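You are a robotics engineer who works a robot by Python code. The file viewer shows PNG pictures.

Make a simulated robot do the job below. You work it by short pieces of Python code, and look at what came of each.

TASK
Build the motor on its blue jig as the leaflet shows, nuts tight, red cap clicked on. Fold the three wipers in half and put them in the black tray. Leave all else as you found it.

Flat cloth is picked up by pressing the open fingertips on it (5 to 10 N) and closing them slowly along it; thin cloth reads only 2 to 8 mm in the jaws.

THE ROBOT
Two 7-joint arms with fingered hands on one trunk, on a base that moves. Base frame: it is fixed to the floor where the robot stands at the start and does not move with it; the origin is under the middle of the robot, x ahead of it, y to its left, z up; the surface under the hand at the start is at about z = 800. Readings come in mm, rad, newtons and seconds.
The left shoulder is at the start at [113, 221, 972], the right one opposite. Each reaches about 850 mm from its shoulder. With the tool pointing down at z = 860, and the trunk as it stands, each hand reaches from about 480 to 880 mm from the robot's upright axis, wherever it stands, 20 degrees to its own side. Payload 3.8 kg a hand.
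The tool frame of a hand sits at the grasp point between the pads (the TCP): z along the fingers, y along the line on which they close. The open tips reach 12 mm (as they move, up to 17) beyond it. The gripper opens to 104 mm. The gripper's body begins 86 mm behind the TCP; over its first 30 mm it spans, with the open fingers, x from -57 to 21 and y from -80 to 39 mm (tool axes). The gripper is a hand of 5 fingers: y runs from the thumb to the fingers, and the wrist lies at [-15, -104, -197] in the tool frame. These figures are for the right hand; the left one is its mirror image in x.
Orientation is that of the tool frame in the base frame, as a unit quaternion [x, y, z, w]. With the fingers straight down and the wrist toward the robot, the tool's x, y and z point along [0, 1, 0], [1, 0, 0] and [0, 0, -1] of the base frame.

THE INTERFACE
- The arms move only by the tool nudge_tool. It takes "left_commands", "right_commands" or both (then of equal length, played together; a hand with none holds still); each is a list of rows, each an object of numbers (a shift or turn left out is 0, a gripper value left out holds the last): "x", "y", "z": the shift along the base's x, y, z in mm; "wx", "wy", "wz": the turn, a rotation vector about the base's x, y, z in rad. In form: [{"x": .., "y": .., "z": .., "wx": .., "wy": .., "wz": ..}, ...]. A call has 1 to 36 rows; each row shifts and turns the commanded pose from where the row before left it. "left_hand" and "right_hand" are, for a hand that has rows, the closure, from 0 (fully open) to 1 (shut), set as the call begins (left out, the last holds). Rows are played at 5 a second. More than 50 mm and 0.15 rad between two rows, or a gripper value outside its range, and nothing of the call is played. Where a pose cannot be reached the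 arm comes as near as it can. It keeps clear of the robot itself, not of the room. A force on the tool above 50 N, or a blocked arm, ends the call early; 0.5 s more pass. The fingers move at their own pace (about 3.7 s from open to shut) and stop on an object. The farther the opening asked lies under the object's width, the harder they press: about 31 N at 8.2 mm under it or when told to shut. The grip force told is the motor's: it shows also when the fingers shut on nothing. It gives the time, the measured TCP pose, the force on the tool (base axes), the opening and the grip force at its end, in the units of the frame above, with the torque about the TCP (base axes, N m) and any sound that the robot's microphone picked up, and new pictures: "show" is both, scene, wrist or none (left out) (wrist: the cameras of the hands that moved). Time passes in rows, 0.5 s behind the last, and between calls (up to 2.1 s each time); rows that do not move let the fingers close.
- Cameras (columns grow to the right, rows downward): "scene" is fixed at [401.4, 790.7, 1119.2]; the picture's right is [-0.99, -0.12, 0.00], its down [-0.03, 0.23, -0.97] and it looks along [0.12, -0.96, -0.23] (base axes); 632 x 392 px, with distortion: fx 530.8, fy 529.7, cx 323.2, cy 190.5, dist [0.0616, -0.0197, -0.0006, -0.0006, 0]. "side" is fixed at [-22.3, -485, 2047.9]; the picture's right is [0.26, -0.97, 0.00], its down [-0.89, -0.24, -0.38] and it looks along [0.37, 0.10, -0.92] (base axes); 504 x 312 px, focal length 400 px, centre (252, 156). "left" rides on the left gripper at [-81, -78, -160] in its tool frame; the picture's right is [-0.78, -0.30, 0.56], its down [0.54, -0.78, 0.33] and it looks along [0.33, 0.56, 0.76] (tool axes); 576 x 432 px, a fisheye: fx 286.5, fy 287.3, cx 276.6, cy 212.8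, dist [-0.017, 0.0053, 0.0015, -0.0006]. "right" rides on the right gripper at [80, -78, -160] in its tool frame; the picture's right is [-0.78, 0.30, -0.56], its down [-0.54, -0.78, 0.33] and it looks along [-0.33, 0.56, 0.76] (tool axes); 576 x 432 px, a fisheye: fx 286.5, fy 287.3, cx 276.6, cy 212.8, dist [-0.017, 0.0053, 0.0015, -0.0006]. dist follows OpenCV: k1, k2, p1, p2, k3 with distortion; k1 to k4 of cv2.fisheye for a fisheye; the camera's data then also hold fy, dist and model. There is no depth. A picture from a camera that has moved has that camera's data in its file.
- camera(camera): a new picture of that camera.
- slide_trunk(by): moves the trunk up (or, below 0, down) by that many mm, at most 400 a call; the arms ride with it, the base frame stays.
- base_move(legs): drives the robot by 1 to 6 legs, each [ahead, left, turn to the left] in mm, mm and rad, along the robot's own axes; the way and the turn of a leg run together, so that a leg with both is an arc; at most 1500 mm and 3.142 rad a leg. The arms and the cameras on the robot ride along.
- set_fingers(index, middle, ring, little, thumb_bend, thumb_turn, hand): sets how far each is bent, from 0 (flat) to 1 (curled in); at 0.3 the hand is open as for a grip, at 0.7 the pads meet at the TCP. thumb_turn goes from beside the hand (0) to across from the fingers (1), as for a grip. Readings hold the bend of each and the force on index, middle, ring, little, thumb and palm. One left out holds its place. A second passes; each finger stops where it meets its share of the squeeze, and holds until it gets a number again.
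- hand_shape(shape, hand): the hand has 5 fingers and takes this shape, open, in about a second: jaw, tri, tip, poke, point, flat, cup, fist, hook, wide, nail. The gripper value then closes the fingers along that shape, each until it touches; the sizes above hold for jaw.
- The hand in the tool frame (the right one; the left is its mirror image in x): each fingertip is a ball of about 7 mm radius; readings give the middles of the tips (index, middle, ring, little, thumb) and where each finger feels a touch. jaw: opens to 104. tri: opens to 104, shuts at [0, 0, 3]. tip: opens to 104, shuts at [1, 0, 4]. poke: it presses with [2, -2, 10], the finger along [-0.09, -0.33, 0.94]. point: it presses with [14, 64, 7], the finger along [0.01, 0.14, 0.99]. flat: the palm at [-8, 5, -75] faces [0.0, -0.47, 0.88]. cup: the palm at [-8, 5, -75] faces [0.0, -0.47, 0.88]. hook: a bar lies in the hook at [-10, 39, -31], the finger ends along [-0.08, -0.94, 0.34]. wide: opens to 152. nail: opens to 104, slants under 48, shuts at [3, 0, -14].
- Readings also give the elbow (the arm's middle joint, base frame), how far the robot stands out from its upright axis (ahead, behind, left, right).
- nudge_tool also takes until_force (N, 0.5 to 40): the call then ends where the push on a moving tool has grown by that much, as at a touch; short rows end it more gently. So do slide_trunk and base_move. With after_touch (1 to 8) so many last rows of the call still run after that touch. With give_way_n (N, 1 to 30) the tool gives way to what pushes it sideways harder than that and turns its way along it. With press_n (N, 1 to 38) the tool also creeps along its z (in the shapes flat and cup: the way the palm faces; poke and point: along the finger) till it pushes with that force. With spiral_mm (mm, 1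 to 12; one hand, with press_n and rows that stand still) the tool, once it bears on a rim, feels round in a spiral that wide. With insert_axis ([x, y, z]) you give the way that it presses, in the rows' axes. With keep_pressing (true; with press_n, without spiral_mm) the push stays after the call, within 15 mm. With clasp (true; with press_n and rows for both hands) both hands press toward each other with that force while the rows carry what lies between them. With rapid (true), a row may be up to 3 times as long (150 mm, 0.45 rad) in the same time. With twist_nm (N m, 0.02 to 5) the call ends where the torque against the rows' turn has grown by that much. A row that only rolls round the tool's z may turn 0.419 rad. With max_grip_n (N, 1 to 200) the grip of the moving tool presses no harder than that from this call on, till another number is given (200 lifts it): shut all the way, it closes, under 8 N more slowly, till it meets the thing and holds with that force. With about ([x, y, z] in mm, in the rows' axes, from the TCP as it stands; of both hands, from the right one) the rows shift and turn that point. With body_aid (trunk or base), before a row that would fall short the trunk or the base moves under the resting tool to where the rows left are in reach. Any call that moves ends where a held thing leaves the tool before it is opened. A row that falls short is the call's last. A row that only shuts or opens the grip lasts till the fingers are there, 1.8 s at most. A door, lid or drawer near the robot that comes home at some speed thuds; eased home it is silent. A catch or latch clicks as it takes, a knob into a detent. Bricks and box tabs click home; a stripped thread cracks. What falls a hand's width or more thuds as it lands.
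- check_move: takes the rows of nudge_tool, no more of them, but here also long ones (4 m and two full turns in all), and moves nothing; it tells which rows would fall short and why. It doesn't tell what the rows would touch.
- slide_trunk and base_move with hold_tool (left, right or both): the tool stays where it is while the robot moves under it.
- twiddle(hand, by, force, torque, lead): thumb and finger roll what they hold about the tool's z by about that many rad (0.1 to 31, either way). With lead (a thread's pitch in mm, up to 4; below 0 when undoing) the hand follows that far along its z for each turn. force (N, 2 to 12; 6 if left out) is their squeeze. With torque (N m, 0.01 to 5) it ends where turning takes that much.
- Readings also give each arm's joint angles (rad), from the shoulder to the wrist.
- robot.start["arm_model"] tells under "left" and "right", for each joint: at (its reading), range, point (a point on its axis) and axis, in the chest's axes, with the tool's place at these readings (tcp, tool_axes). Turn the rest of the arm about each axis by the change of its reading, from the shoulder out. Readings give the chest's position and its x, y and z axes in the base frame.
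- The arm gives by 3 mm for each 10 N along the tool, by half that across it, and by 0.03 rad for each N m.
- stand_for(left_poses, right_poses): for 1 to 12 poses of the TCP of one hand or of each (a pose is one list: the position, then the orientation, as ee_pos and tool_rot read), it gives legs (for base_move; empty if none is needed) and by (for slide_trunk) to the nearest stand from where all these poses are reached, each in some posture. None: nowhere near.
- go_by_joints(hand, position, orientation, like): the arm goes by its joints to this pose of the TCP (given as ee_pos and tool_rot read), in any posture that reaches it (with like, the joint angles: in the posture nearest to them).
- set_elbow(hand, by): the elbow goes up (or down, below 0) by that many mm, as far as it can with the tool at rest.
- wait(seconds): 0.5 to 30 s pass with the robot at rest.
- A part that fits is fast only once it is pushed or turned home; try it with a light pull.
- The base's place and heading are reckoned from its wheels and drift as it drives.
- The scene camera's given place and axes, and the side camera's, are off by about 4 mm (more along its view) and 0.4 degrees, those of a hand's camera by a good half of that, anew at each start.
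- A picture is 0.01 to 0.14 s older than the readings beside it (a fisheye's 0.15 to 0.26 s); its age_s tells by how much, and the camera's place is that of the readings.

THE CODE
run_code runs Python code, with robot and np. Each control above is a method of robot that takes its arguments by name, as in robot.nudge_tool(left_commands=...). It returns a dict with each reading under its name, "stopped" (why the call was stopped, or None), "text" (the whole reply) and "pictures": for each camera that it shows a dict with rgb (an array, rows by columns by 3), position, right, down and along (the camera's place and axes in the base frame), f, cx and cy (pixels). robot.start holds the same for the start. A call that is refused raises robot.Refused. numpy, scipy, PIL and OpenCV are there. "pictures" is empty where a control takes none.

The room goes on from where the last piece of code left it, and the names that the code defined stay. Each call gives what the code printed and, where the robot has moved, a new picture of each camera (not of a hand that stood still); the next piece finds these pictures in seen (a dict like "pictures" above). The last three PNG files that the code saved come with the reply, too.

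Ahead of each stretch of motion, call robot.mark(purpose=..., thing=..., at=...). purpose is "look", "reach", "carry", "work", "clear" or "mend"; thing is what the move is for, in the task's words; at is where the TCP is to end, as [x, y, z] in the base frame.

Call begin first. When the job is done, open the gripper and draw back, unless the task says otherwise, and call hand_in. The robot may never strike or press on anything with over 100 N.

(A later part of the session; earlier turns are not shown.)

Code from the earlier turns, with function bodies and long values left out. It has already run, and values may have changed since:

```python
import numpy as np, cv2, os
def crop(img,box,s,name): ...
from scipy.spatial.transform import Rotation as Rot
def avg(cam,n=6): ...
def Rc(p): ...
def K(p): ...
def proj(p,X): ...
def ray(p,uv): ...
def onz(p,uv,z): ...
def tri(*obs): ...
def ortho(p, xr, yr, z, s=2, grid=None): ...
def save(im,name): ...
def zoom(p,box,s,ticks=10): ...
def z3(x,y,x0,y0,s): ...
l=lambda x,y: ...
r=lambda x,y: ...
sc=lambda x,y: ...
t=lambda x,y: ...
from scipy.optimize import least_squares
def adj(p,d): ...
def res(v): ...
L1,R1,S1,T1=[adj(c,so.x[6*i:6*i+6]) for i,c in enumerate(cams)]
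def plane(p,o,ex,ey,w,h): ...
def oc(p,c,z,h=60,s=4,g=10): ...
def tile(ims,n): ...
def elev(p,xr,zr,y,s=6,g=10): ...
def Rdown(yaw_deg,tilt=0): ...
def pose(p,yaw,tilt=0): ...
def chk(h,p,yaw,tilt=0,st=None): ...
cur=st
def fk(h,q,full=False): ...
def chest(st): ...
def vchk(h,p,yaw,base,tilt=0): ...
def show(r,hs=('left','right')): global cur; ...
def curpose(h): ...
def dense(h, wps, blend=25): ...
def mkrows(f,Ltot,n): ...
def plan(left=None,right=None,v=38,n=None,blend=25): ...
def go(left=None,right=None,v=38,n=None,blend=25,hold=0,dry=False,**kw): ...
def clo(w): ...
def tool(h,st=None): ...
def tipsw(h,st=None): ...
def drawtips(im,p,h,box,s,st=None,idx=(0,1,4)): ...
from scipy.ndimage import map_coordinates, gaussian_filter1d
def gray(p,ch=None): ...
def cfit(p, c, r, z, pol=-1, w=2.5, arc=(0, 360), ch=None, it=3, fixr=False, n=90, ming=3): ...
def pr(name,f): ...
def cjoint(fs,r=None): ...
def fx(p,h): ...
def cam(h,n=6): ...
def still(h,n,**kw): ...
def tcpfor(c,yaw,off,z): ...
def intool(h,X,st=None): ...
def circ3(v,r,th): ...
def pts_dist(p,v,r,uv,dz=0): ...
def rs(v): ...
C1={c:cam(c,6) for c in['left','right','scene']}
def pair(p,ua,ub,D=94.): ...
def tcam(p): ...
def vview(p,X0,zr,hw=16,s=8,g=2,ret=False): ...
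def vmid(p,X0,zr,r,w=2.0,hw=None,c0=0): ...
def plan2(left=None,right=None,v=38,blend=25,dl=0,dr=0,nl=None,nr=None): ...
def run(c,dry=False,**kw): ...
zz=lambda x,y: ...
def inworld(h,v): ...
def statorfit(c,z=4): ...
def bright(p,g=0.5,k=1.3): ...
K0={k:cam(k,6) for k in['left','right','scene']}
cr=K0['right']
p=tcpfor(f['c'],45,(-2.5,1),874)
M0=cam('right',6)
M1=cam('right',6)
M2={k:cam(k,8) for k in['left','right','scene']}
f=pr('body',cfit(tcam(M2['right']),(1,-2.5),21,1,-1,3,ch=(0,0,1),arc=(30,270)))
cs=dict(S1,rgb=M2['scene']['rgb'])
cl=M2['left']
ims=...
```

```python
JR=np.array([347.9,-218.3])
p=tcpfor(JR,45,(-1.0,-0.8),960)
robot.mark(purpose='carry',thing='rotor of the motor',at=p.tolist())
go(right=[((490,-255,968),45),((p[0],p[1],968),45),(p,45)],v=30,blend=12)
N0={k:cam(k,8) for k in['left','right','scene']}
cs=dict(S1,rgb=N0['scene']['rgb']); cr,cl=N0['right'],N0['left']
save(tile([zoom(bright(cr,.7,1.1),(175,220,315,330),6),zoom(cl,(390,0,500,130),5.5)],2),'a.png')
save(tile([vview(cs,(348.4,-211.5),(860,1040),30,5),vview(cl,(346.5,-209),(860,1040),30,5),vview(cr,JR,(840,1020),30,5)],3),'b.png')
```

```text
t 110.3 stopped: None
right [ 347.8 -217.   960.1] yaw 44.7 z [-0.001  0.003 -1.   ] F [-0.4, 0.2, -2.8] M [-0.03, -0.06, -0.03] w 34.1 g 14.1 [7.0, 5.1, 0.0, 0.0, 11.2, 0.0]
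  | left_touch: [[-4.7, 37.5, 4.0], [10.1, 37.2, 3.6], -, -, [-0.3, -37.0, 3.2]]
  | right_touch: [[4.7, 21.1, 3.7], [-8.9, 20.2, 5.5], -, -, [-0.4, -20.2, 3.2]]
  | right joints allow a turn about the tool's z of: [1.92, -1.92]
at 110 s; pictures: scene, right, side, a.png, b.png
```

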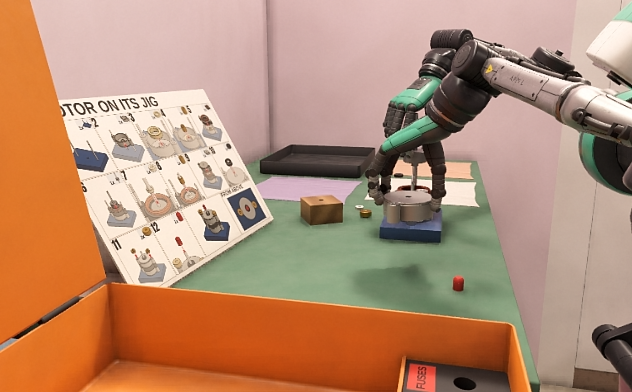

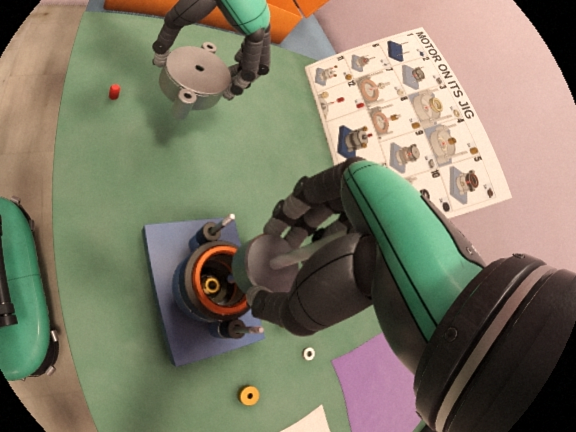

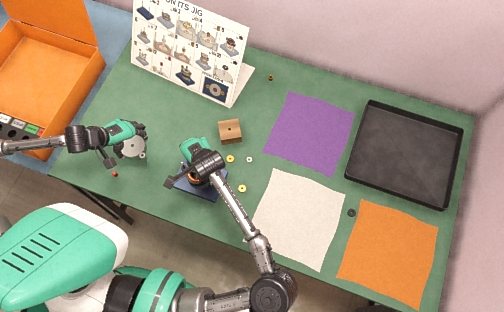

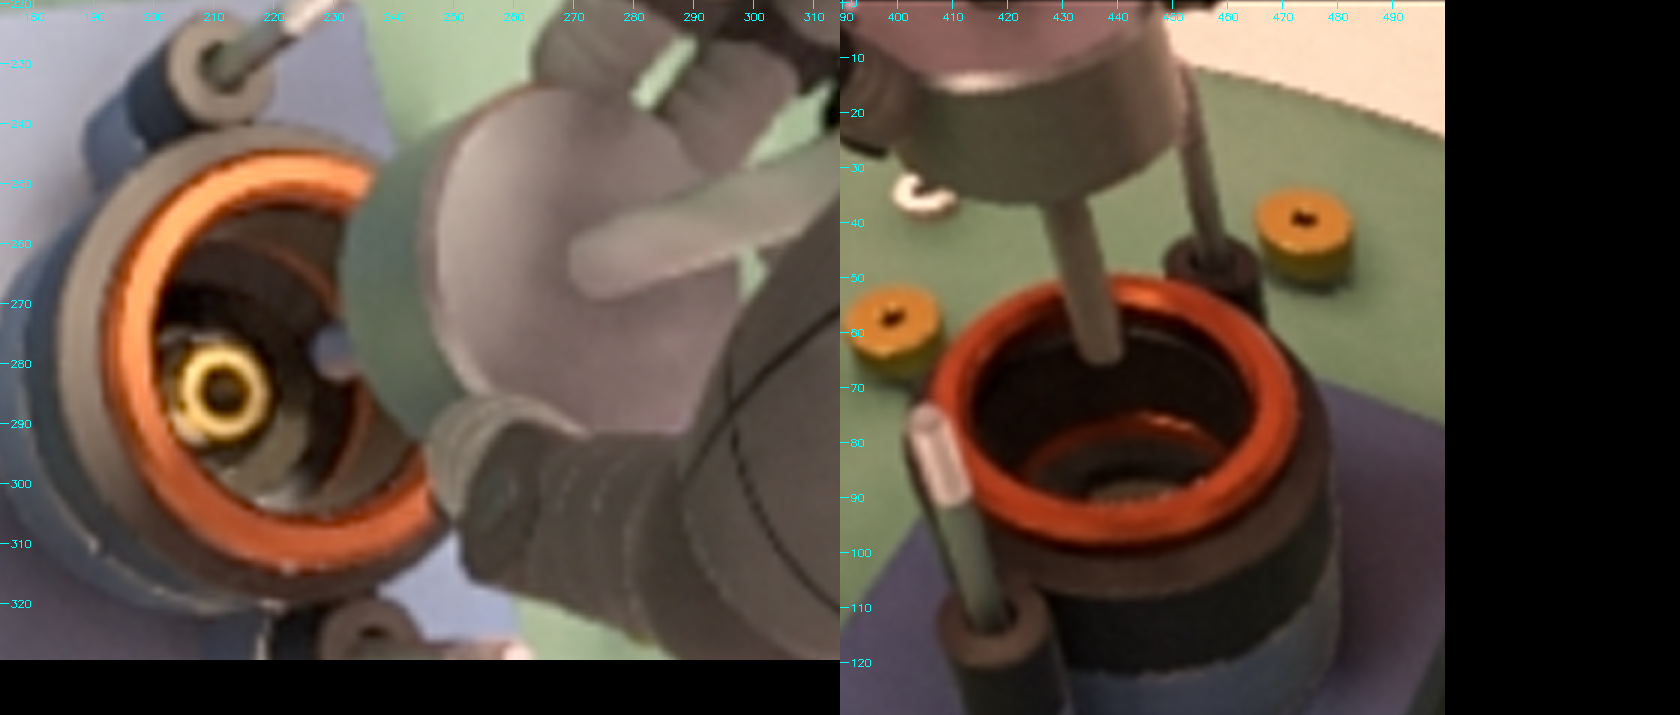

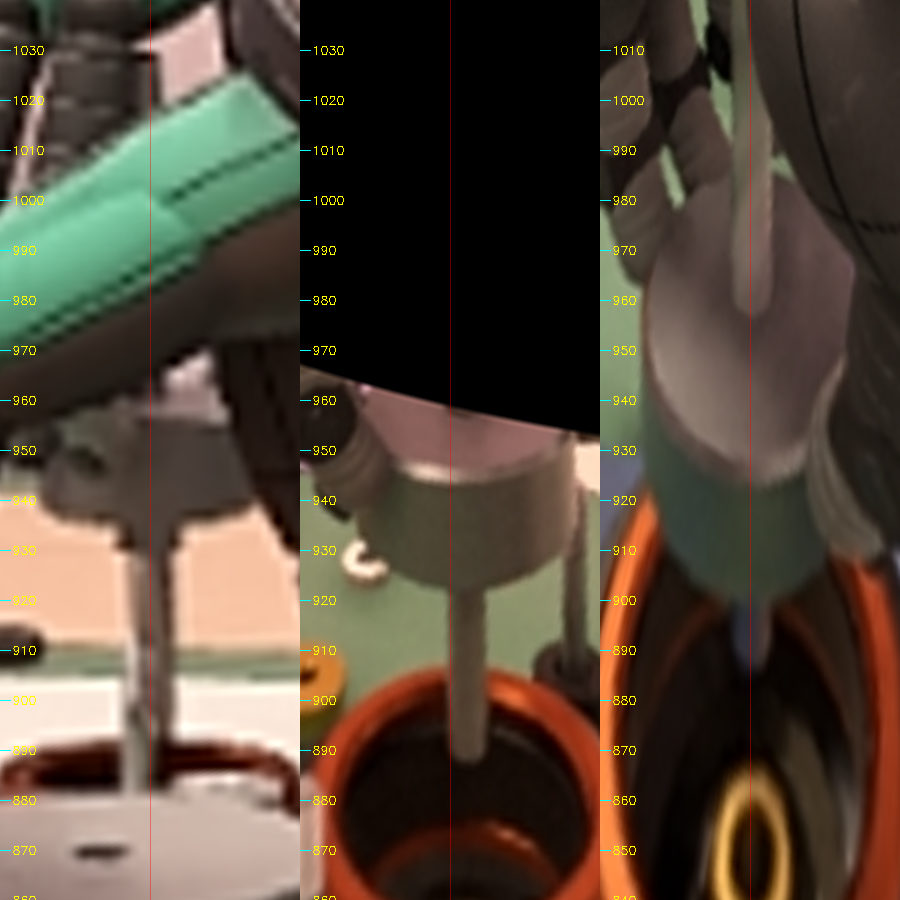

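```python
w=pr('wind L',cfit(cl,(344,-212),32,876,-1,4,ch=(1,-1,0))); w2=pr('wind L in',cfit(cl,w['c'],24.5,876,1,3,ch=(1,-1,0)))
X0=(w['c'][:2]+w2['c'][:2])/2
print('shaft',vmid(cl,X0,(892,902),4,c0=0,w=2.5),vmid(cl,X0,(908,920),4,c0=0,w=2.5))
save(vview(bright(cl,.7,1.1),X0,(800,950),55,7),'a.png')
pr('wind R',cfit(cr,JR,32,880,-1,3,ch=(1,-1,0),arc=(60,280))); pr('wind R in',cfit(cr,JR,24.5,880,1,3,ch=(1,-1,0),arc=(60,280)))
b=pr('bush R',cfit(cr,JR,4.5,849,1,2,ch=(1,0,0))); pr('bush R out',cfit(cr,JR,7.5,849,-1,2,ch=(1,0,0)))
pr('ear',cfit(cr,(353,-171),9,877,-1,3,arc=(90,300)));pr('ear',cfit(cr,(343,-265),9,877,-1,3,arc=(90,300)))
```

```text
wind L (array([ 345.94, -214.05,  876.  ]), 'r 33.09 rms 0.18 n 66')
wind L in (array([ 346.37, -213.82,  876.  ]), 'r 24.93 rms 0.21 n 57')
shaft (np.float64(0.88), np.float64(4.14), array([-0.89, -0.46])) (np.float64(0.76), np.float64(3.89), array([-0.89, -0.46]))
wind R (array([ 349.88, -218.2 ,  880.  ]), 'r 32.13 rms 0.15 n 60')
wind R in (array([ 349.81, -217.8 ,  880.  ]), 'r 25.38 rms 0.17 n 80')
bush R (array([ 347.71, -218.83,  849.  ]), 'r 4.59 rms 0.07 n 90')
bush R out (array([ 347.77, -218.82,  849.  ]), 'r 7.43 rms 0.11 n 90')
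ear (array([ 352.56, -171.22,  877.  ]), 'r 7.99 rms 0.18 n 90')
ear (array([ 343.32, -264.06,  877.  ]), 'r 8.42 rms 0.24 n 47')
at 110 s; pictures: a.png
```

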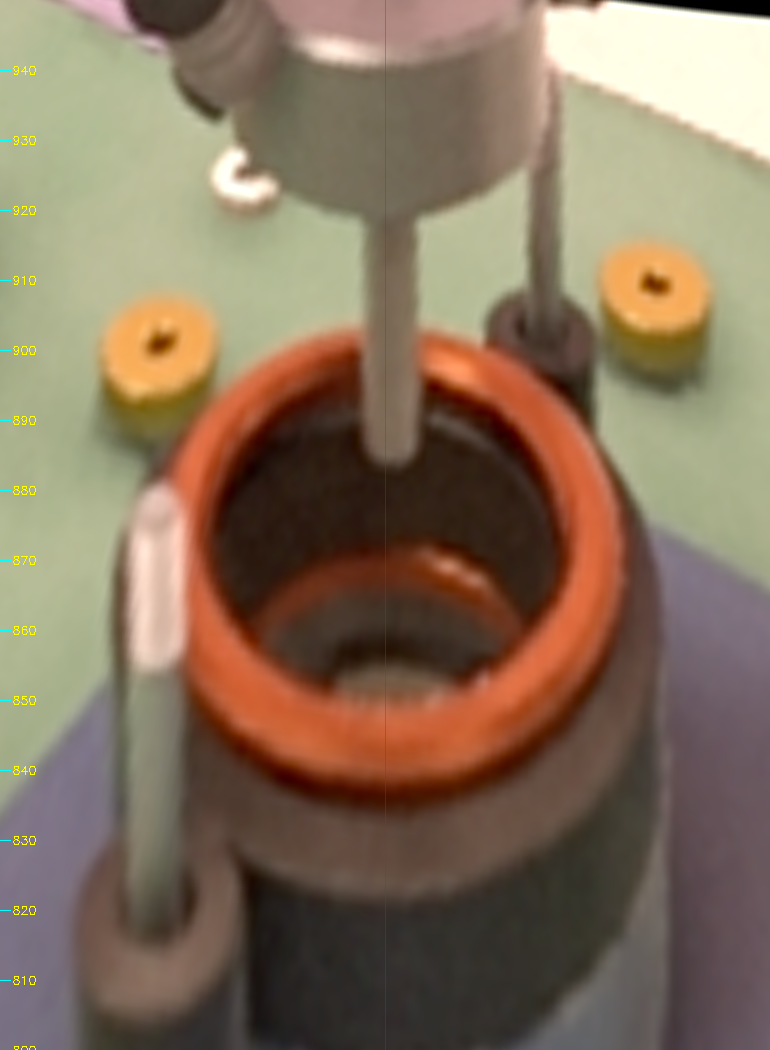

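```python
robot.mark(purpose='carry',thing='rotor of the motor',at=[347.8,-217.2,897])
rows=[dict(y=-0.2,z=-5)]+[dict(z=-5)]*7+[dict(z=-3)]*3+[dict(z=-4)]*4
show(robot.nudge_tool(right_commands=rows,until_force=3),['right'])
N1={k:cam(k,6) for k in['left','right']}
save(tile([zoom(bright(N1['right'],.7,1.1),(195,200,335,330),5.5),zoom(N1['left'],(390,0,500,130),5.5)],2),'a.png')
```

```text
t 114.4 stopped: stopped in row 15 (right hand): the force on the tool changed by as much as was asked; the commanded pose now lies on the row's line, as far along as the tool got
right [ 348.1 -216.8  896.6] yaw 44.7 z [-0.001  0.003 -1.   ] F [-0.9, 0.4, -1.1] M [0.02, -0.04, 0.0] w 34.3 g 13.5 [9.4, 5.5, 0.0, 0.1, 11.7, 0.0]
  | left_touch: [[-4.3, 36.6, 3.7], [9.4, 37.5, 3.1], -, -, [1.4, -37.3, 3.9]]
  | right_touch: [[6.2, 22.0, 5.7], [-8.6, 20.4, 3.9], -, -, [-1.2, -20.2, 2.3]]
  | right joints allow a turn about the tool's z of: [2.094, -2.094]
  | stopped in row 15 (right hand): the force on the tool changed by as much as was asked; the commanded pose now lies on the row's line, as far along as the tool got
at 114 s; pictures: scene, right, side, a.png
```

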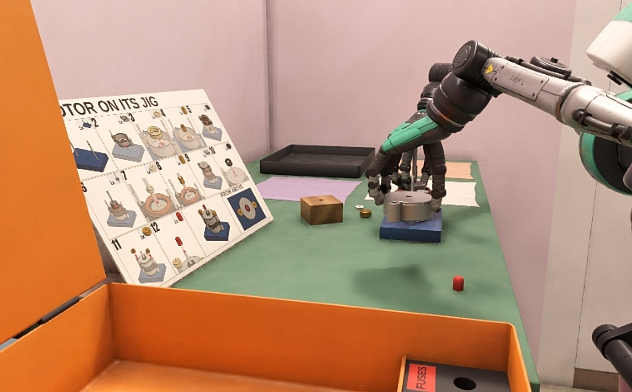

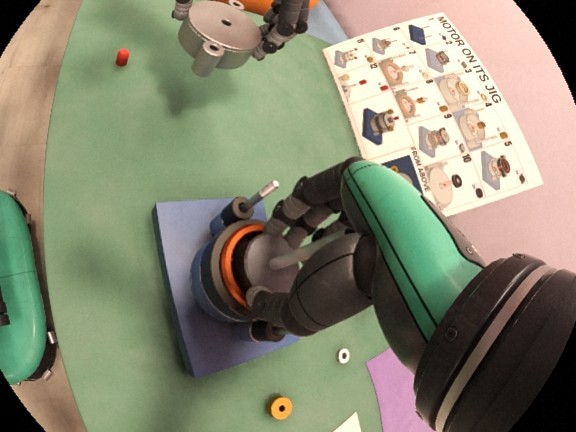

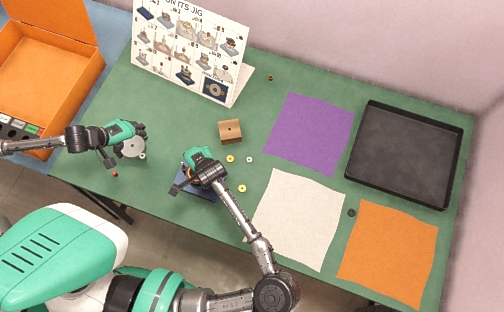

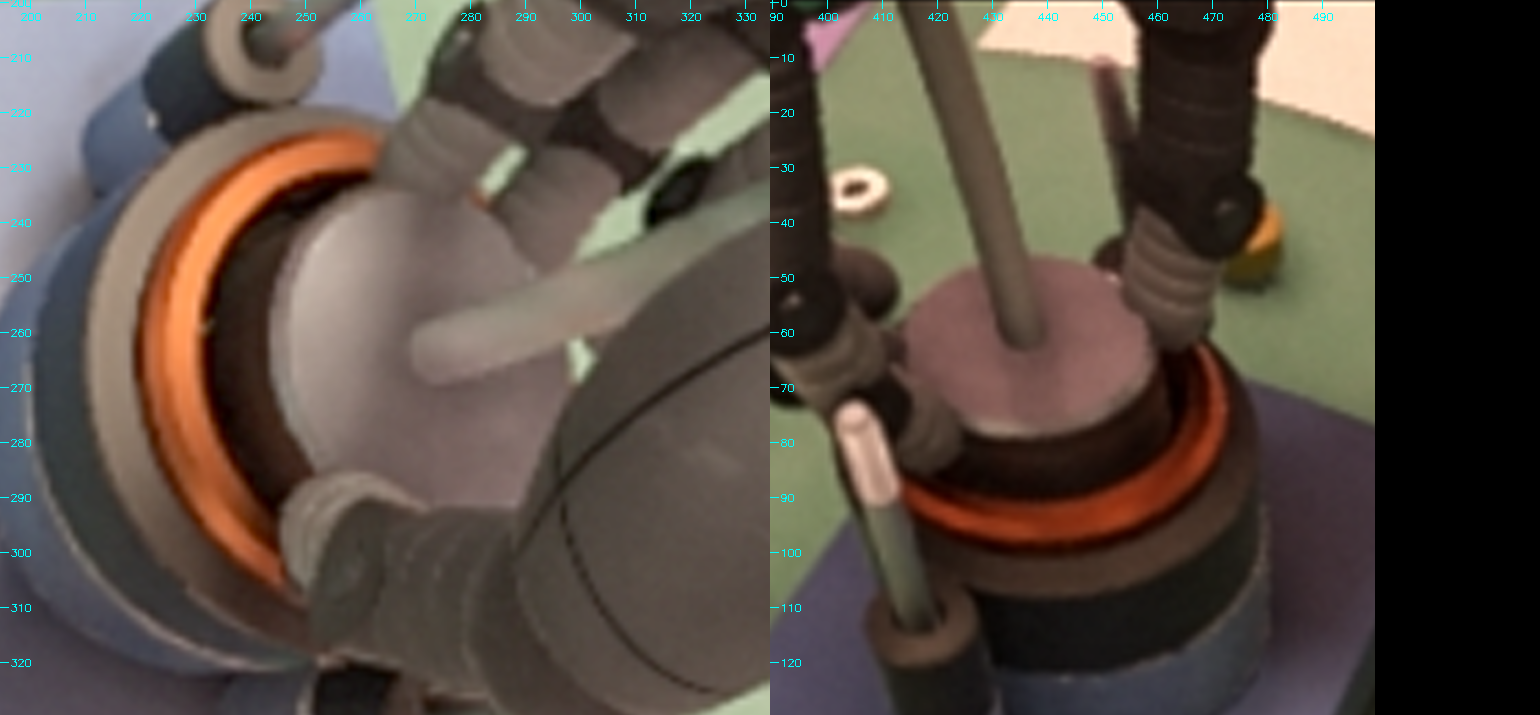

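```python
cr=N1['right']
Xw=onz(cr,(343.5,355.5),809); f=pr('washer',cfit(cr,Xw,9.3,809,-1,2.5)); f0=pr('washer C1',cfit(C1['right'],f['c'],9.3,809,-1,5)); print(cjoint([f,f0]))
robot.mark(purpose='clear',thing='rotor of the motor',at=[348,-217,980])
p0,_=tool('right')
pw=tcpfor(f['c'],45,(1,-0.8),850)
c=plan2(right=[((p0[0],p0[1],980),None),((pw[0]-25,pw[1]+35,965),45),((pw[0],pw[1],890),45),(pw,None)],dr=4,v=36)
c['right_commands'][0]={'z':0.5}; c['right_commands'][1]={'z':0.5}
robot.mark(purpose='reach',thing='white washer of the motor',at=pw.tolist())
run(c,right_hand=clo(52))
show(robot.hand_shape(shape='nail',hand='right'),['right'])
O0={k:cam(k,6) for k in['left','right']}
save(tile([zoom(O0['right'],(40,90,200,230),5),zoom(O0['left'],(390,0,500,130),5.5)],2),'a.png')
```

```text
washer (array([ 460.65, -355.55,  809.  ]), 'r 9.25 rms 0.18 n 86')
washer C1 (array([ 459.45, -353.63,  809.  ]), 'r 9.05 rms 0.10 n 90')
(array([ 459.2 , -354.  ,  810.85,    9.08]), np.float64(0.42))
t 119.2 stopped: None
right [ 461.4 -356.2  849.8] yaw 44.8 z [ 0.005 -0.009 -1.   ] F [-0.1, 0.0, -0.1] M [0.02, -0.02, 0.0] w 51.4 g 0.1 [0.0, 0.1, 0.0, 0.0, 0.0, 0.0]
  | left_touch: [[-5.6, 37.6, 4.0], [10.3, 37.0, 3.9], -, -, [-0.5, -37.5, 3.4]]
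  | right joints allow a turn about the tool's z of: [2.618, -1.222]
t 120.1 stopped: None
right [ 461.3 -356.   850.6] yaw 44.8 z [ 0.005 -0.009 -1.   ] F [-0.2, -0.1, -0.1] M [0.02, -0.03, 0.0] w 100.0 g 0.1 [0.1, 0.1, 0.0, 0.1, 0.0, 0.0]
  | left_touch: [[-5.2, 36.9, 3.4], [9.2, 37.2, 4.2], -, -, [-0.6, -36.5, 4.3]]
at 120 s; pictures: scene, right, side, a.png
```

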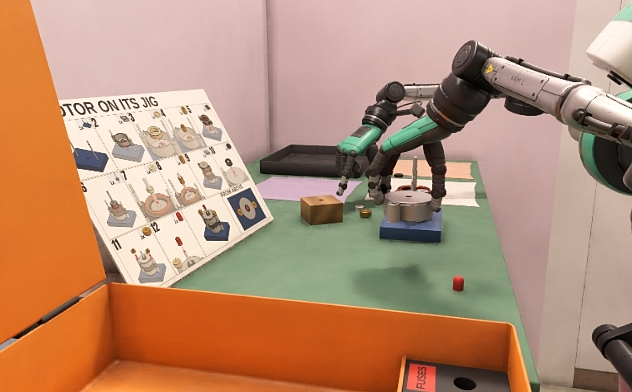

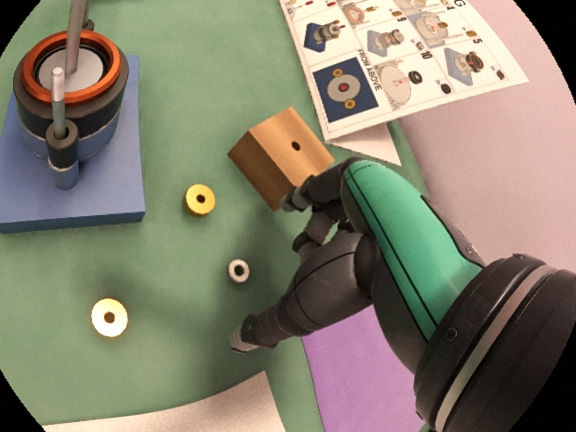

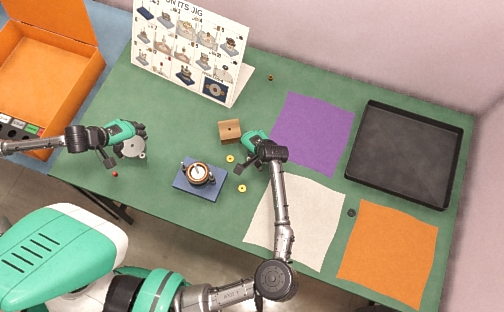

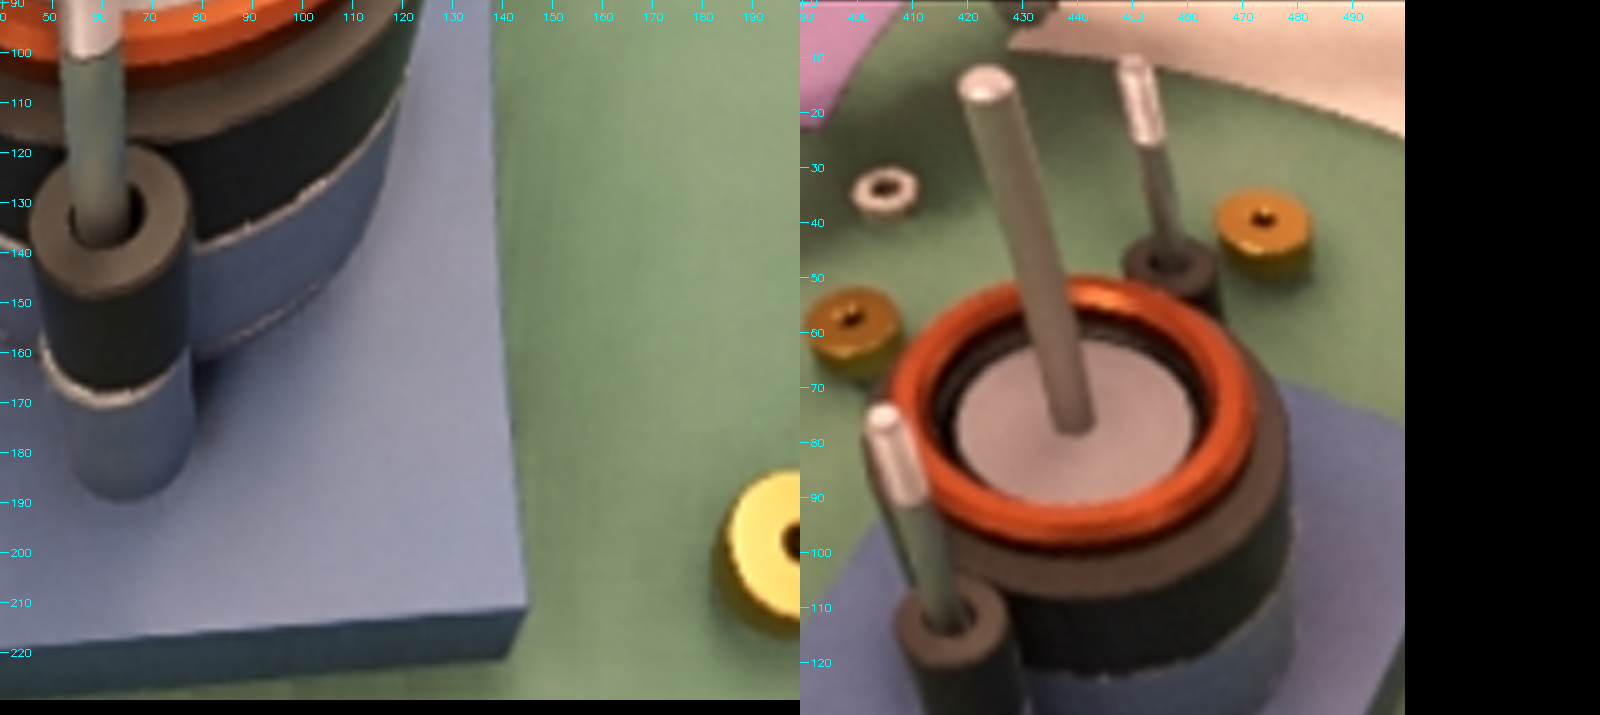

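```python
cr=O0['right']
print([onz(cr,u,845).round(0) for u in[(243,134),(291,108),(335,161),(287,190)]])
fw=pr('washer',cfit(cr,(460,-355),9.2,809,-1,2.5)); print(cjoint([fw,f0]))
pw=tcpfor(fw['c'],10,(1,-0.8),812)
robot.mark(purpose='reach',thing='white washer of the motor',at=pw.tolist())
go(right=[((pw[0],pw[1],845),15),(pw,10)],n=13,right_hand=clo(30))
print(cur['right_fingertips'])
cr=cam('right',8); fw2=pr('washer',cfit(cr,(460,-355),9.2,809,-1,2.5)); print(cjoint([fw,fw2]),intool('right',fw2['c']))
save(zoom(cr,(220,200,340,330),6),'a.png')
```

```text
[array([ 480., -255.,  845.]), array([ 549., -224.,  845.]), array([ 581., -285.,  845.]), array([ 504., -307.,  845.])]
washer (array([ 458.8 , -354.31,  809.  ]), 'r 8.99 rms 0.17 n 83')
(array([ 459.51, -353.88,  807.75,    9.06]), np.float64(0.28))
t 123.2 stopped: None
right [ 460.2 -354.8  812.1] yaw 10.1 z [ 0.002  0.006 -1.   ] F [-0.1, 0.1, 0.3] M [-0.02, -0.01, -0.01] w 29.6 g 0.0 [0.0, 0.0, 0.0, 0.0, 0.1, 0.0]
  | left_touch: [[-4.9, 36.5, 3.6], [10.2, 37.2, 3.3], -, -, [0.1, -37.5, 3.4]]
  | right joints allow a turn about the tool's z of: [2.094, -1.92]
[[2.0, 22.1, -14.4], [-9.1, -4.0, -46.6], [-25.2, -6.6, -54.5], [-36.9, -8.3, -61.4], [2.0, -22.9, -15.2]]
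washer (array([ 459.18, -353.43,  809.  ]), 'r 8.94 rms 0.19 n 84')
(array([ 460.18, -354.27,  806.81,    9.09]), np.float64(0.24)) [ 1.51 -0.77  3.11]
at 123 s; pictures: scene, right, side, a.png
```

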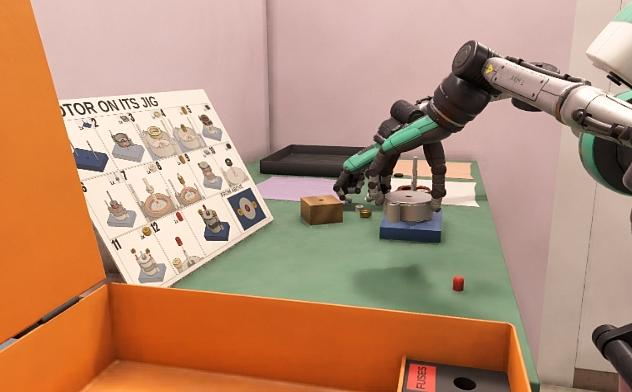

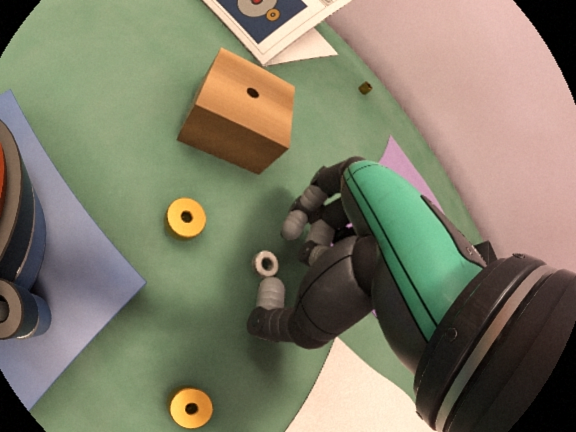

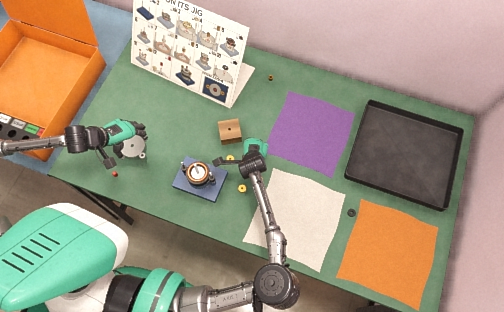

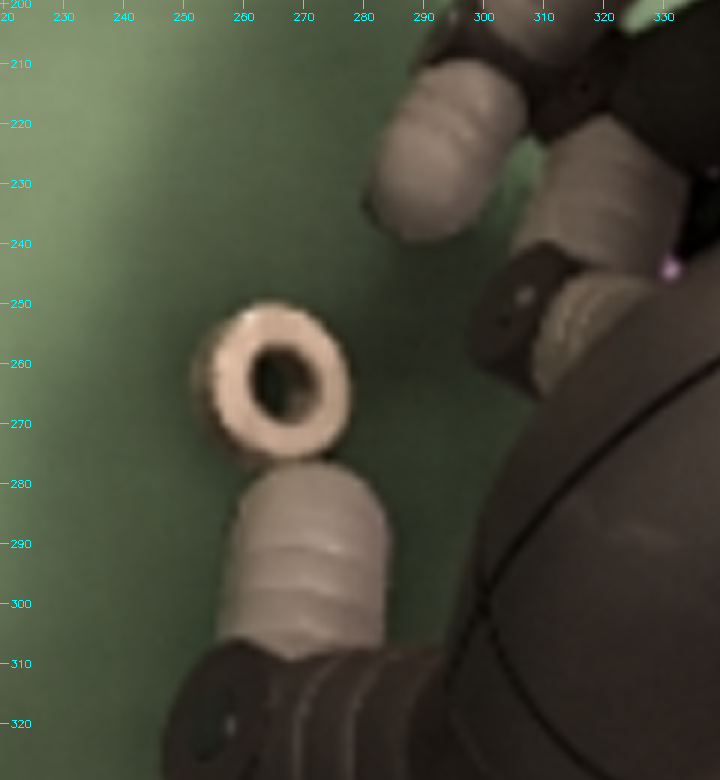

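```python
p=tcpfor((459.6,-353.9),10,(2.4,-0.5),800.5)
go(right=[(p,10)],n=3)
still('right',5,press_n=3)
print(cur['right_fingertips'])
```

```text
t 124.1 stopped: None
right [ 460.9 -356.1  800.3] yaw 10.1 z [ 0.003 -0.003 -1.   ] F [-0.1, -0.1, 0.0] M [0.02, -0.02, 0.01] w 29.6 g 0.1 [0.1, 0.1, 0.0, 0.0, 0.1, 0.0]
  | left_touch: [[-5.1, 37.4, 3.1], [10.0, 36.7, 3.5], -, -, [0.2, -36.9, 3.6]]
  | right joints allow a turn about the tool's z of: [2.094, -1.92]
t 125.5 stopped: None
right [ 460.6 -356.4  795.1] yaw 10.1 z [ 0.006 -0.005 -1.   ] F [0.7, -0.2, 2.4] M [0.02, -0.08, -0.02] w 30.1 g 0.0 [2.3, 0.1, 0.0, 0.1, 0.1, 0.1]
  | left_mean force: [-0.28, 0.2, -0.72]
  | left_touch: [[-4.9, 37.2, 4.0], [9.5, 37.1, 4.0], -, -, [1.0, -37.7, 2.6]]
  | right_mean force: [-0.11, -0.14, 0.31]
  | right_touch: [[6.6, 18.0, -7.6], -, -, -, -]
  | right joints allow a turn about the tool's z of: [2.094, -1.92]
[[2.0, 22.1, -14.4], [-9.1, -4.0, -46.6], [-25.2, -6.6, -54.5], [-36.9, -8.3, -61.4], [2.0, -22.9, -15.2]]
at 125 s; pictures: scene, right, side
```

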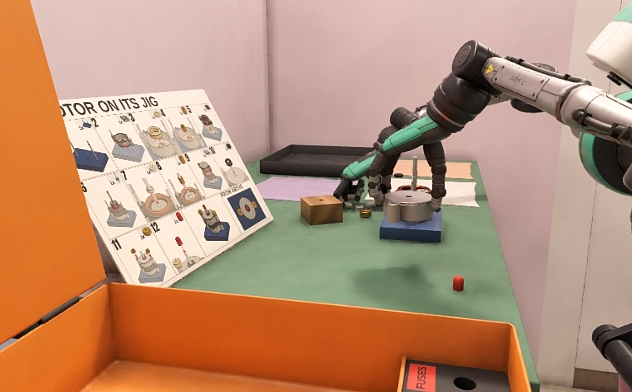

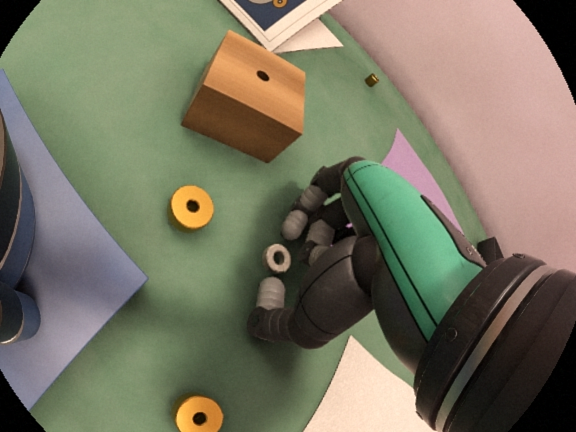

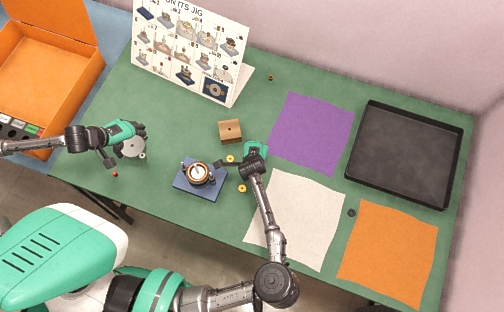

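```python
cr=cam('right',6); f=pr('washer',cfit(cr,(460,-354.5),9.1,806.5,-1,2.5)); print(intool('right',f['c']))
still('right',5,right_hand=1,max_grip_n=5,press_n=3); print(cur['right_fingertips'])
W1=cam('right',6)
robot.mark(purpose='carry',thing='white washer of the motor',at=[460,-356,830])
show(robot.nudge_tool(right_commands=[{'z':z} for z in(4,8,8,8,8)]),['right']); print(cur['right_fingertips'])
W2=cam('right',8)
save(tile([zoom(W1,(245,220,315,300),9),zoom(W2,(245,220,315,300),9)],2),'a.png')
```

```text
washer (array([ 459.79, -354.29,  806.5 ]), 'r 9.30 rms 0.11 n 79')
[  2.15  -0.37 -11.42]
t 127.8 stopped: None
right [ 460.  -356.7  795.1] yaw 10.1 z [ 0.003 -0.003 -1.   ] F [-0.1, -0.7, 3.3] M [0.01, -0.08, -0.04] w 12.5 g 5.1 [7.5, 0.1, 0.0, 0.0, 5.3, 0.0]
  | left_mean force: [-0.27, 0.24, -0.71]
  | left_touch: [[-5.6, 36.4, 3.9], [9.7, 36.8, 4.2], -, -, [1.8, -36.7, 2.9]]
  | right_mean force: [0.18, -0.36, 3.23]
  | right_touch: [[3.0, 10.4, -9.7], -, -, -, [4.4, -9.7, -12.8]]
  | right joints allow a turn about the tool's z of: [2.094, -1.92]
[[4.1, 13.4, -12.8], [-9.2, -2.7, -55.2], [-25.6, -5.3, -63.9], [-36.3, -6.4, -69.1], [2.2, -15.3, -14.9]]
t 129.2 stopped: None
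right [ 459.7 -356.9  829.8] yaw 10.1 z [ 0.003 -0.003 -1.   ] F [-0.2, 0.3, -0.1] M [-0.02, -0.04, -0.03] w 11.8 g 4.9 [4.0, 0.0, 0.0, 0.1, 4.4, 0.0]
  | left_touch: [[-5.4, 36.7, 4.1], [9.5, 36.6, 4.5], -, -, [1.1, -36.4, 3.1]]
  | right_touch: [[1.4, 7.6, -8.5], -, -, -, [2.5, -10.1, -9.4]]
  | right joints allow a turn about the tool's z of: [2.094, -1.92]
[[4.1, 13.4, -12.8], [-8.2, -3.5, -57.1], [-24.6, -4.7, -64.0], [-36.3, -6.4, -69.1], [2.2, -15.3, -14.9]]
at 129 s; pictures: scene, right, side, a.png
```

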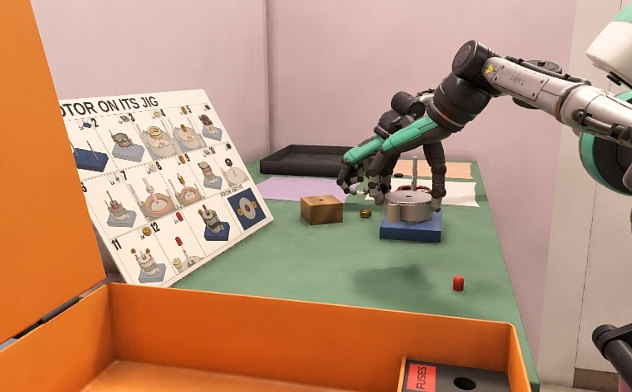

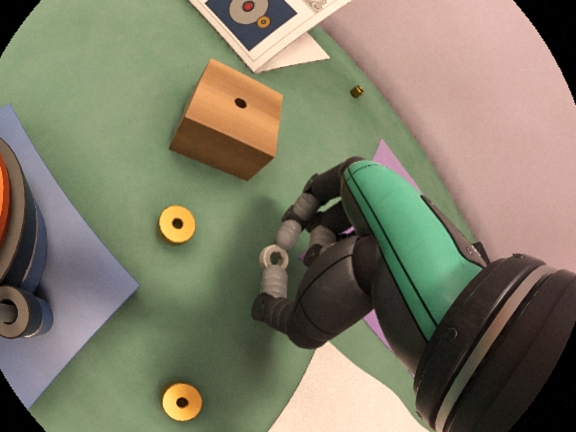

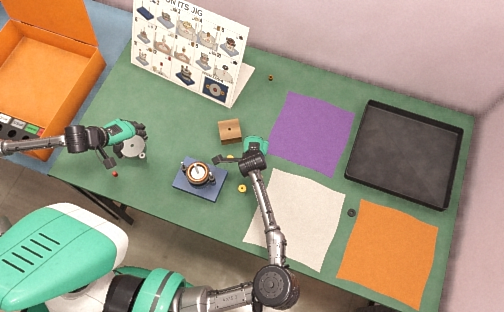

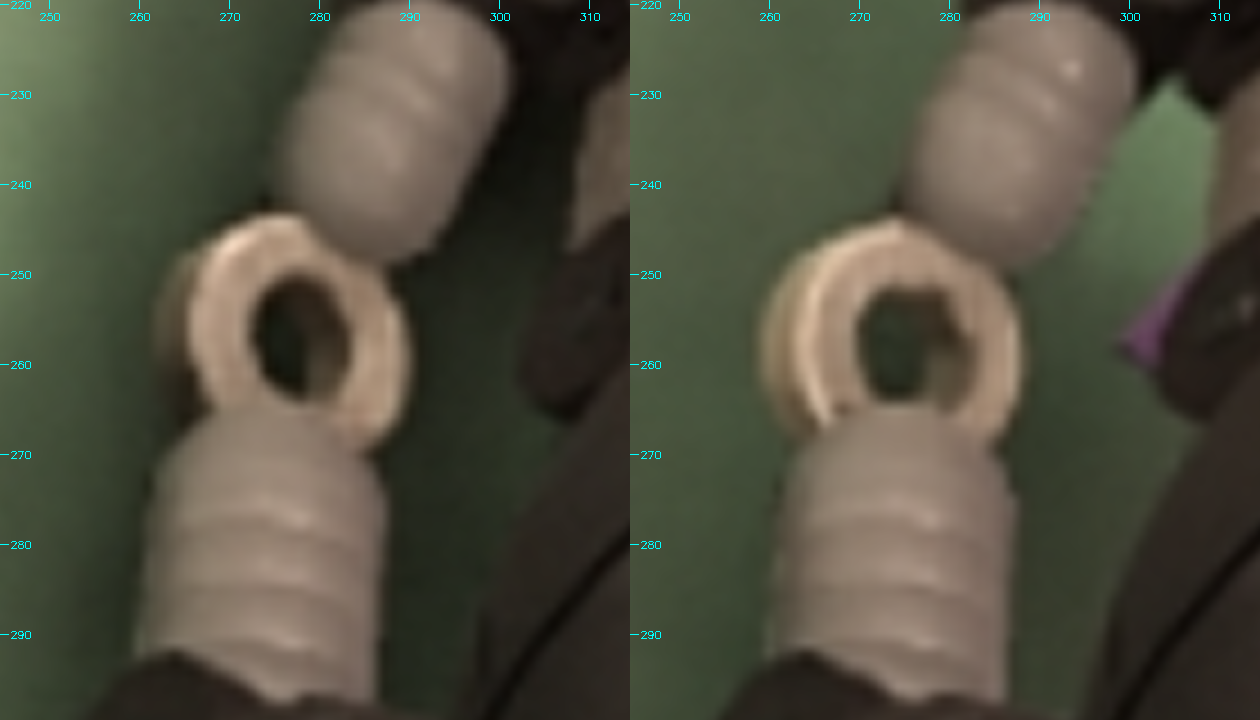

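```python
def edges3(p,v,r,pol,arc,dz=0,w=1.5,ch=None,n=40,ming=3):
    G=gray(p,ch); Rm=Rot.from_rotvec([v[3],v[4],0]).as_matrix(); c0=v[:3]+dz*Rm[:,2]; out=[]; ds=np.linspace(-w,w,31)
    for a in np.radians(np.linspace(arc[0],arc[1],n)):
        e=np.cos(a)*Rm[:,0]+np.sin(a)*Rm[:,1]; uv=proj(p,c0+np.outer(r+ds,e))
        g=pol*np.gradient(map_coordinates(G,[uv[:,1],uv[:,0]],order=3,prefilter=False),ds); i=g.argmax()
        if 0<i<30 and g[i]>ming:
            o=0.5*(g[i-1]-g[i+1])/(g[i-1]-2*g[i]+g[i+1]); out.append(proj(p,c0+(r+ds[i]+o*(ds[1]-ds[0]))*e)[0])
    return out
def fit3(p,v,circles,zsig=0.5,it=4,ch=None,draw=None):
    v=np.array(v,float); z0=v[2]
    for k in range(it):
        E=[edges3(p,v,r,pol,arc,dz,w=1.8 if k==0 else 1.0,ch=ch,ming=mg) for r,pol,arc,dz,mg in circles]
        def rs(u): return np.r_[np.concatenate([pts_dist(p,u,c[0],e,c[3]) for c,e in zip(circles,E) if len(e)])/0.15,(u[2]-z0)/zsig*3]
        so=least_squares(rs,v,loss='cauchy'); v=so.x
    print('fit',v[:3].round(2),'tilt deg',np.degrees(v[3:5]).round(1),'rms',(np.median(abs(rs(v)))*.15).round(2),[len(e) for e in E])
    if draw:
        bx,s=draw; im=zoom(p,bx,s)
        Rm=Rot.from_rotvec([v[3],v[4],0]).as_matrix()
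        for c,e in zip(circles,E):
            u=v.copy(); u[:3]+=c[3]*Rm[:,2]
            for x,y in proj(p,circ3(u,c[0],np.linspace(0,6.28,50))): cv2.circle(im,(int((x-bx[0]+.5)*s),int((y-bx[1]+.5)*s)),1,(0,255,0),-1)
            for x,y in e: cv2.circle(im,(int((x-bx[0]+.5)*s),int((y-bx[1]+.5)*s)),1,(255,0,0),-1)
        return v,im
    return v
WC=[(9.2,-1,(40,140),0,3),(9.2,-1,(230,320),0,3),(4.4,1,(-60,170),0,3),(9.2,-1,(100,150),-4,2)]
v0,i0=fit3(tcam(cr),(-0.4,2.1,11.4,0,0),WC,draw=((245,225,305,285),9))
v1,i1=fit3(tcam(W1),(-0.4,2.6,11.4,0,0),WC,draw=((245,225,305,285),9))
v2,i2=fit3(tcam(W2),(-0.4,3.5,11.0,-0.1,0),WC,draw=((245,225,305,285),9))
save(tile([i0,i1,i2],3),'a.png')
```

```text
fit [-0.32  2.15 11.5 ] tilt deg [-0.7  0.7] rms 0.08 [40, 40, 40, 4]
fit [-0.27  2.49 11.45] tilt deg [-1.3 -0.1] rms 0.11 [40, 40, 40, 18]
fit [-6.39  8.29 20.47] tilt deg [ 5.8 -7.5] rms 0.09 [38, 34, 39, 40]
at 129 s; pictures: a.png
```

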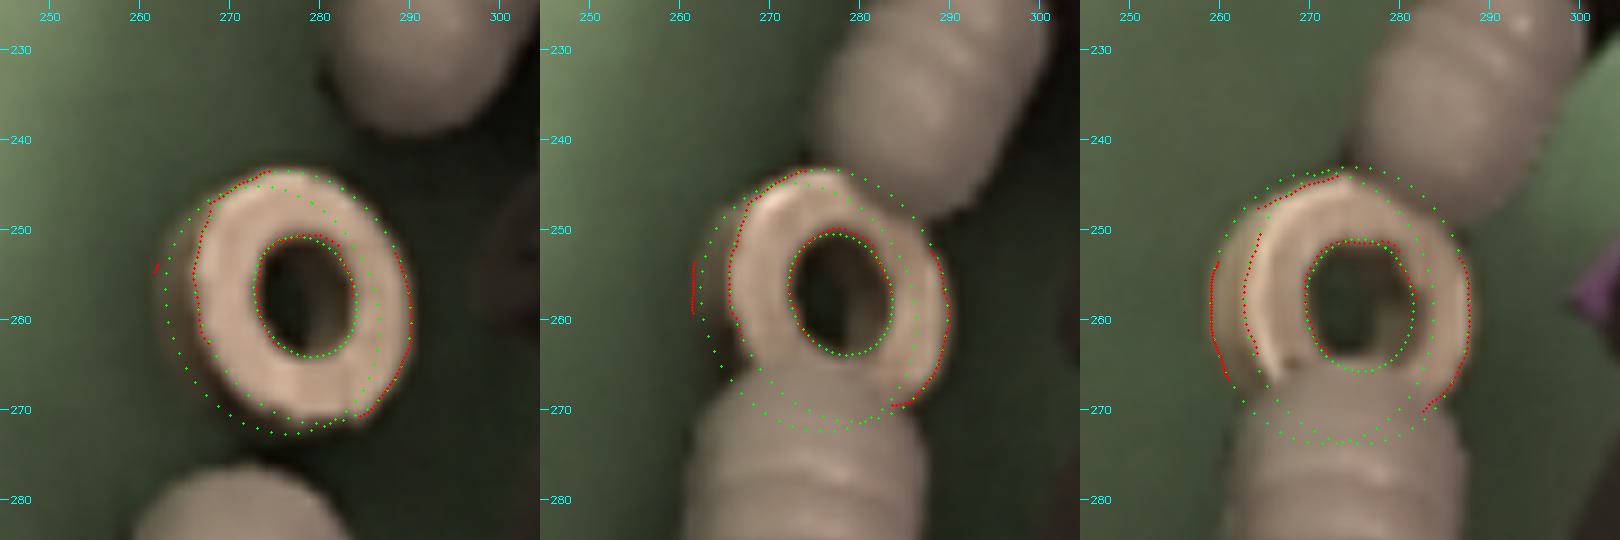

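```python
W2=cam('right',16)
save(tile([oc(bright(tcam(W1),.8,1.2),(0,2),11.4,14,22,2),oc(bright(tcam(W2),.8,1.2),(0,2),11.4,14,22,2)],2),'a.png')
save(zoom(cam('scene',12),(330,160,380,210),14,5),'b.png')
```

```text
at 129 s; pictures: a.png, b.png
```

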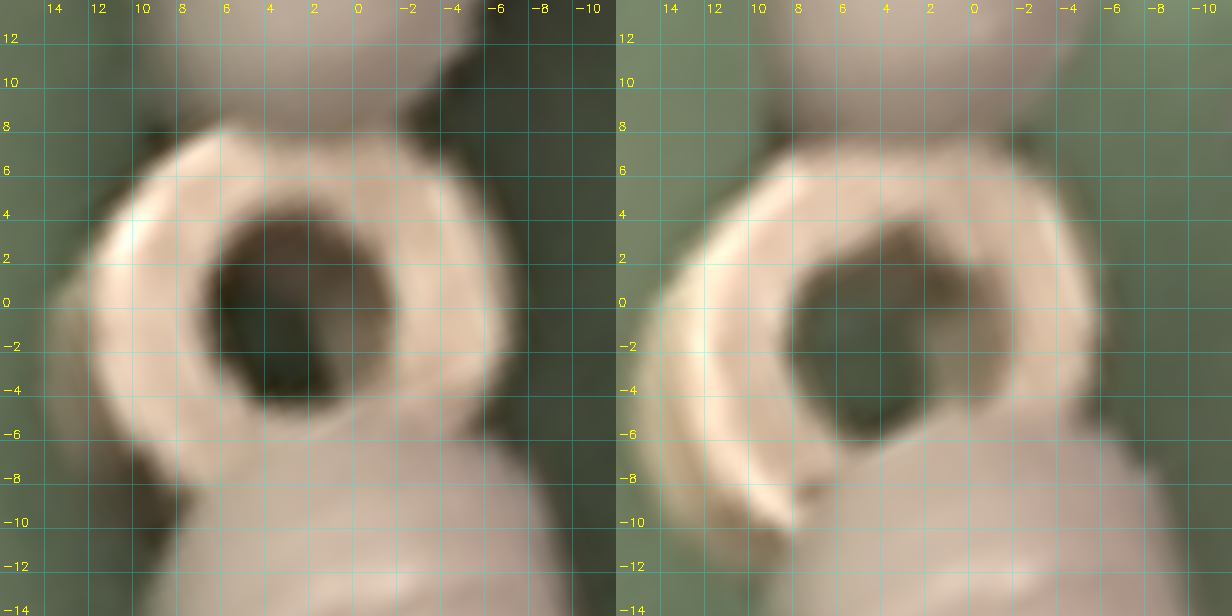

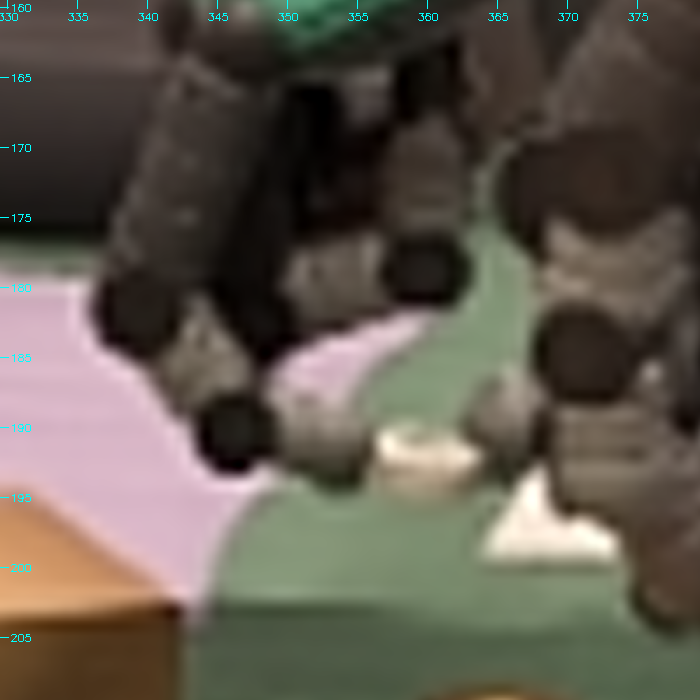

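```python
p=tcpfor((347.9,-218.6),45,(3.3,-1.3),950)
robot.mark(purpose='carry',thing='white washer of the motor',at=p.tolist())
go(right=[((455,-345,900),20),((400,-275,958),40),((p[0],p[1],958),45),(p,45)],v=34,blend=15)
Q0={k:cam(k,8) for k in['left','right','scene']}
cs=dict(S1,rgb=Q0['scene']['rgb']); cr,cl=Q0['right'],Q0['left']
save(tile([zoom(bright(cr,.8,1.1),(215,225,305,305),8),zoom(cl,(390,0,470,90),8)],2),'a.png')
```

```text
t 131.8 stopped: None
right [ 352.  -219.6  950.3] yaw 45.1 z [-0.002  0.001 -1.   ] F [-0.4, 0.1, 0.1] M [-0.02, -0.06, -0.03] w 12.0 g 5.2 [4.6, 0.0, 0.0, 0.0, 4.9, 0.0]
  | left_touch: [[-4.7, 36.8, 3.8], [9.4, 37.2, 4.7], -, -, [-0.1, -37.6, 3.0]]
  | right_touch: [[2.1, 6.8, -8.6], -, -, -, [2.6, -9.6, -8.7]]
  | right joints allow a turn about the tool's z of: [1.92, -1.92]
at 132 s; pictures: scene, right, side, a.png
```

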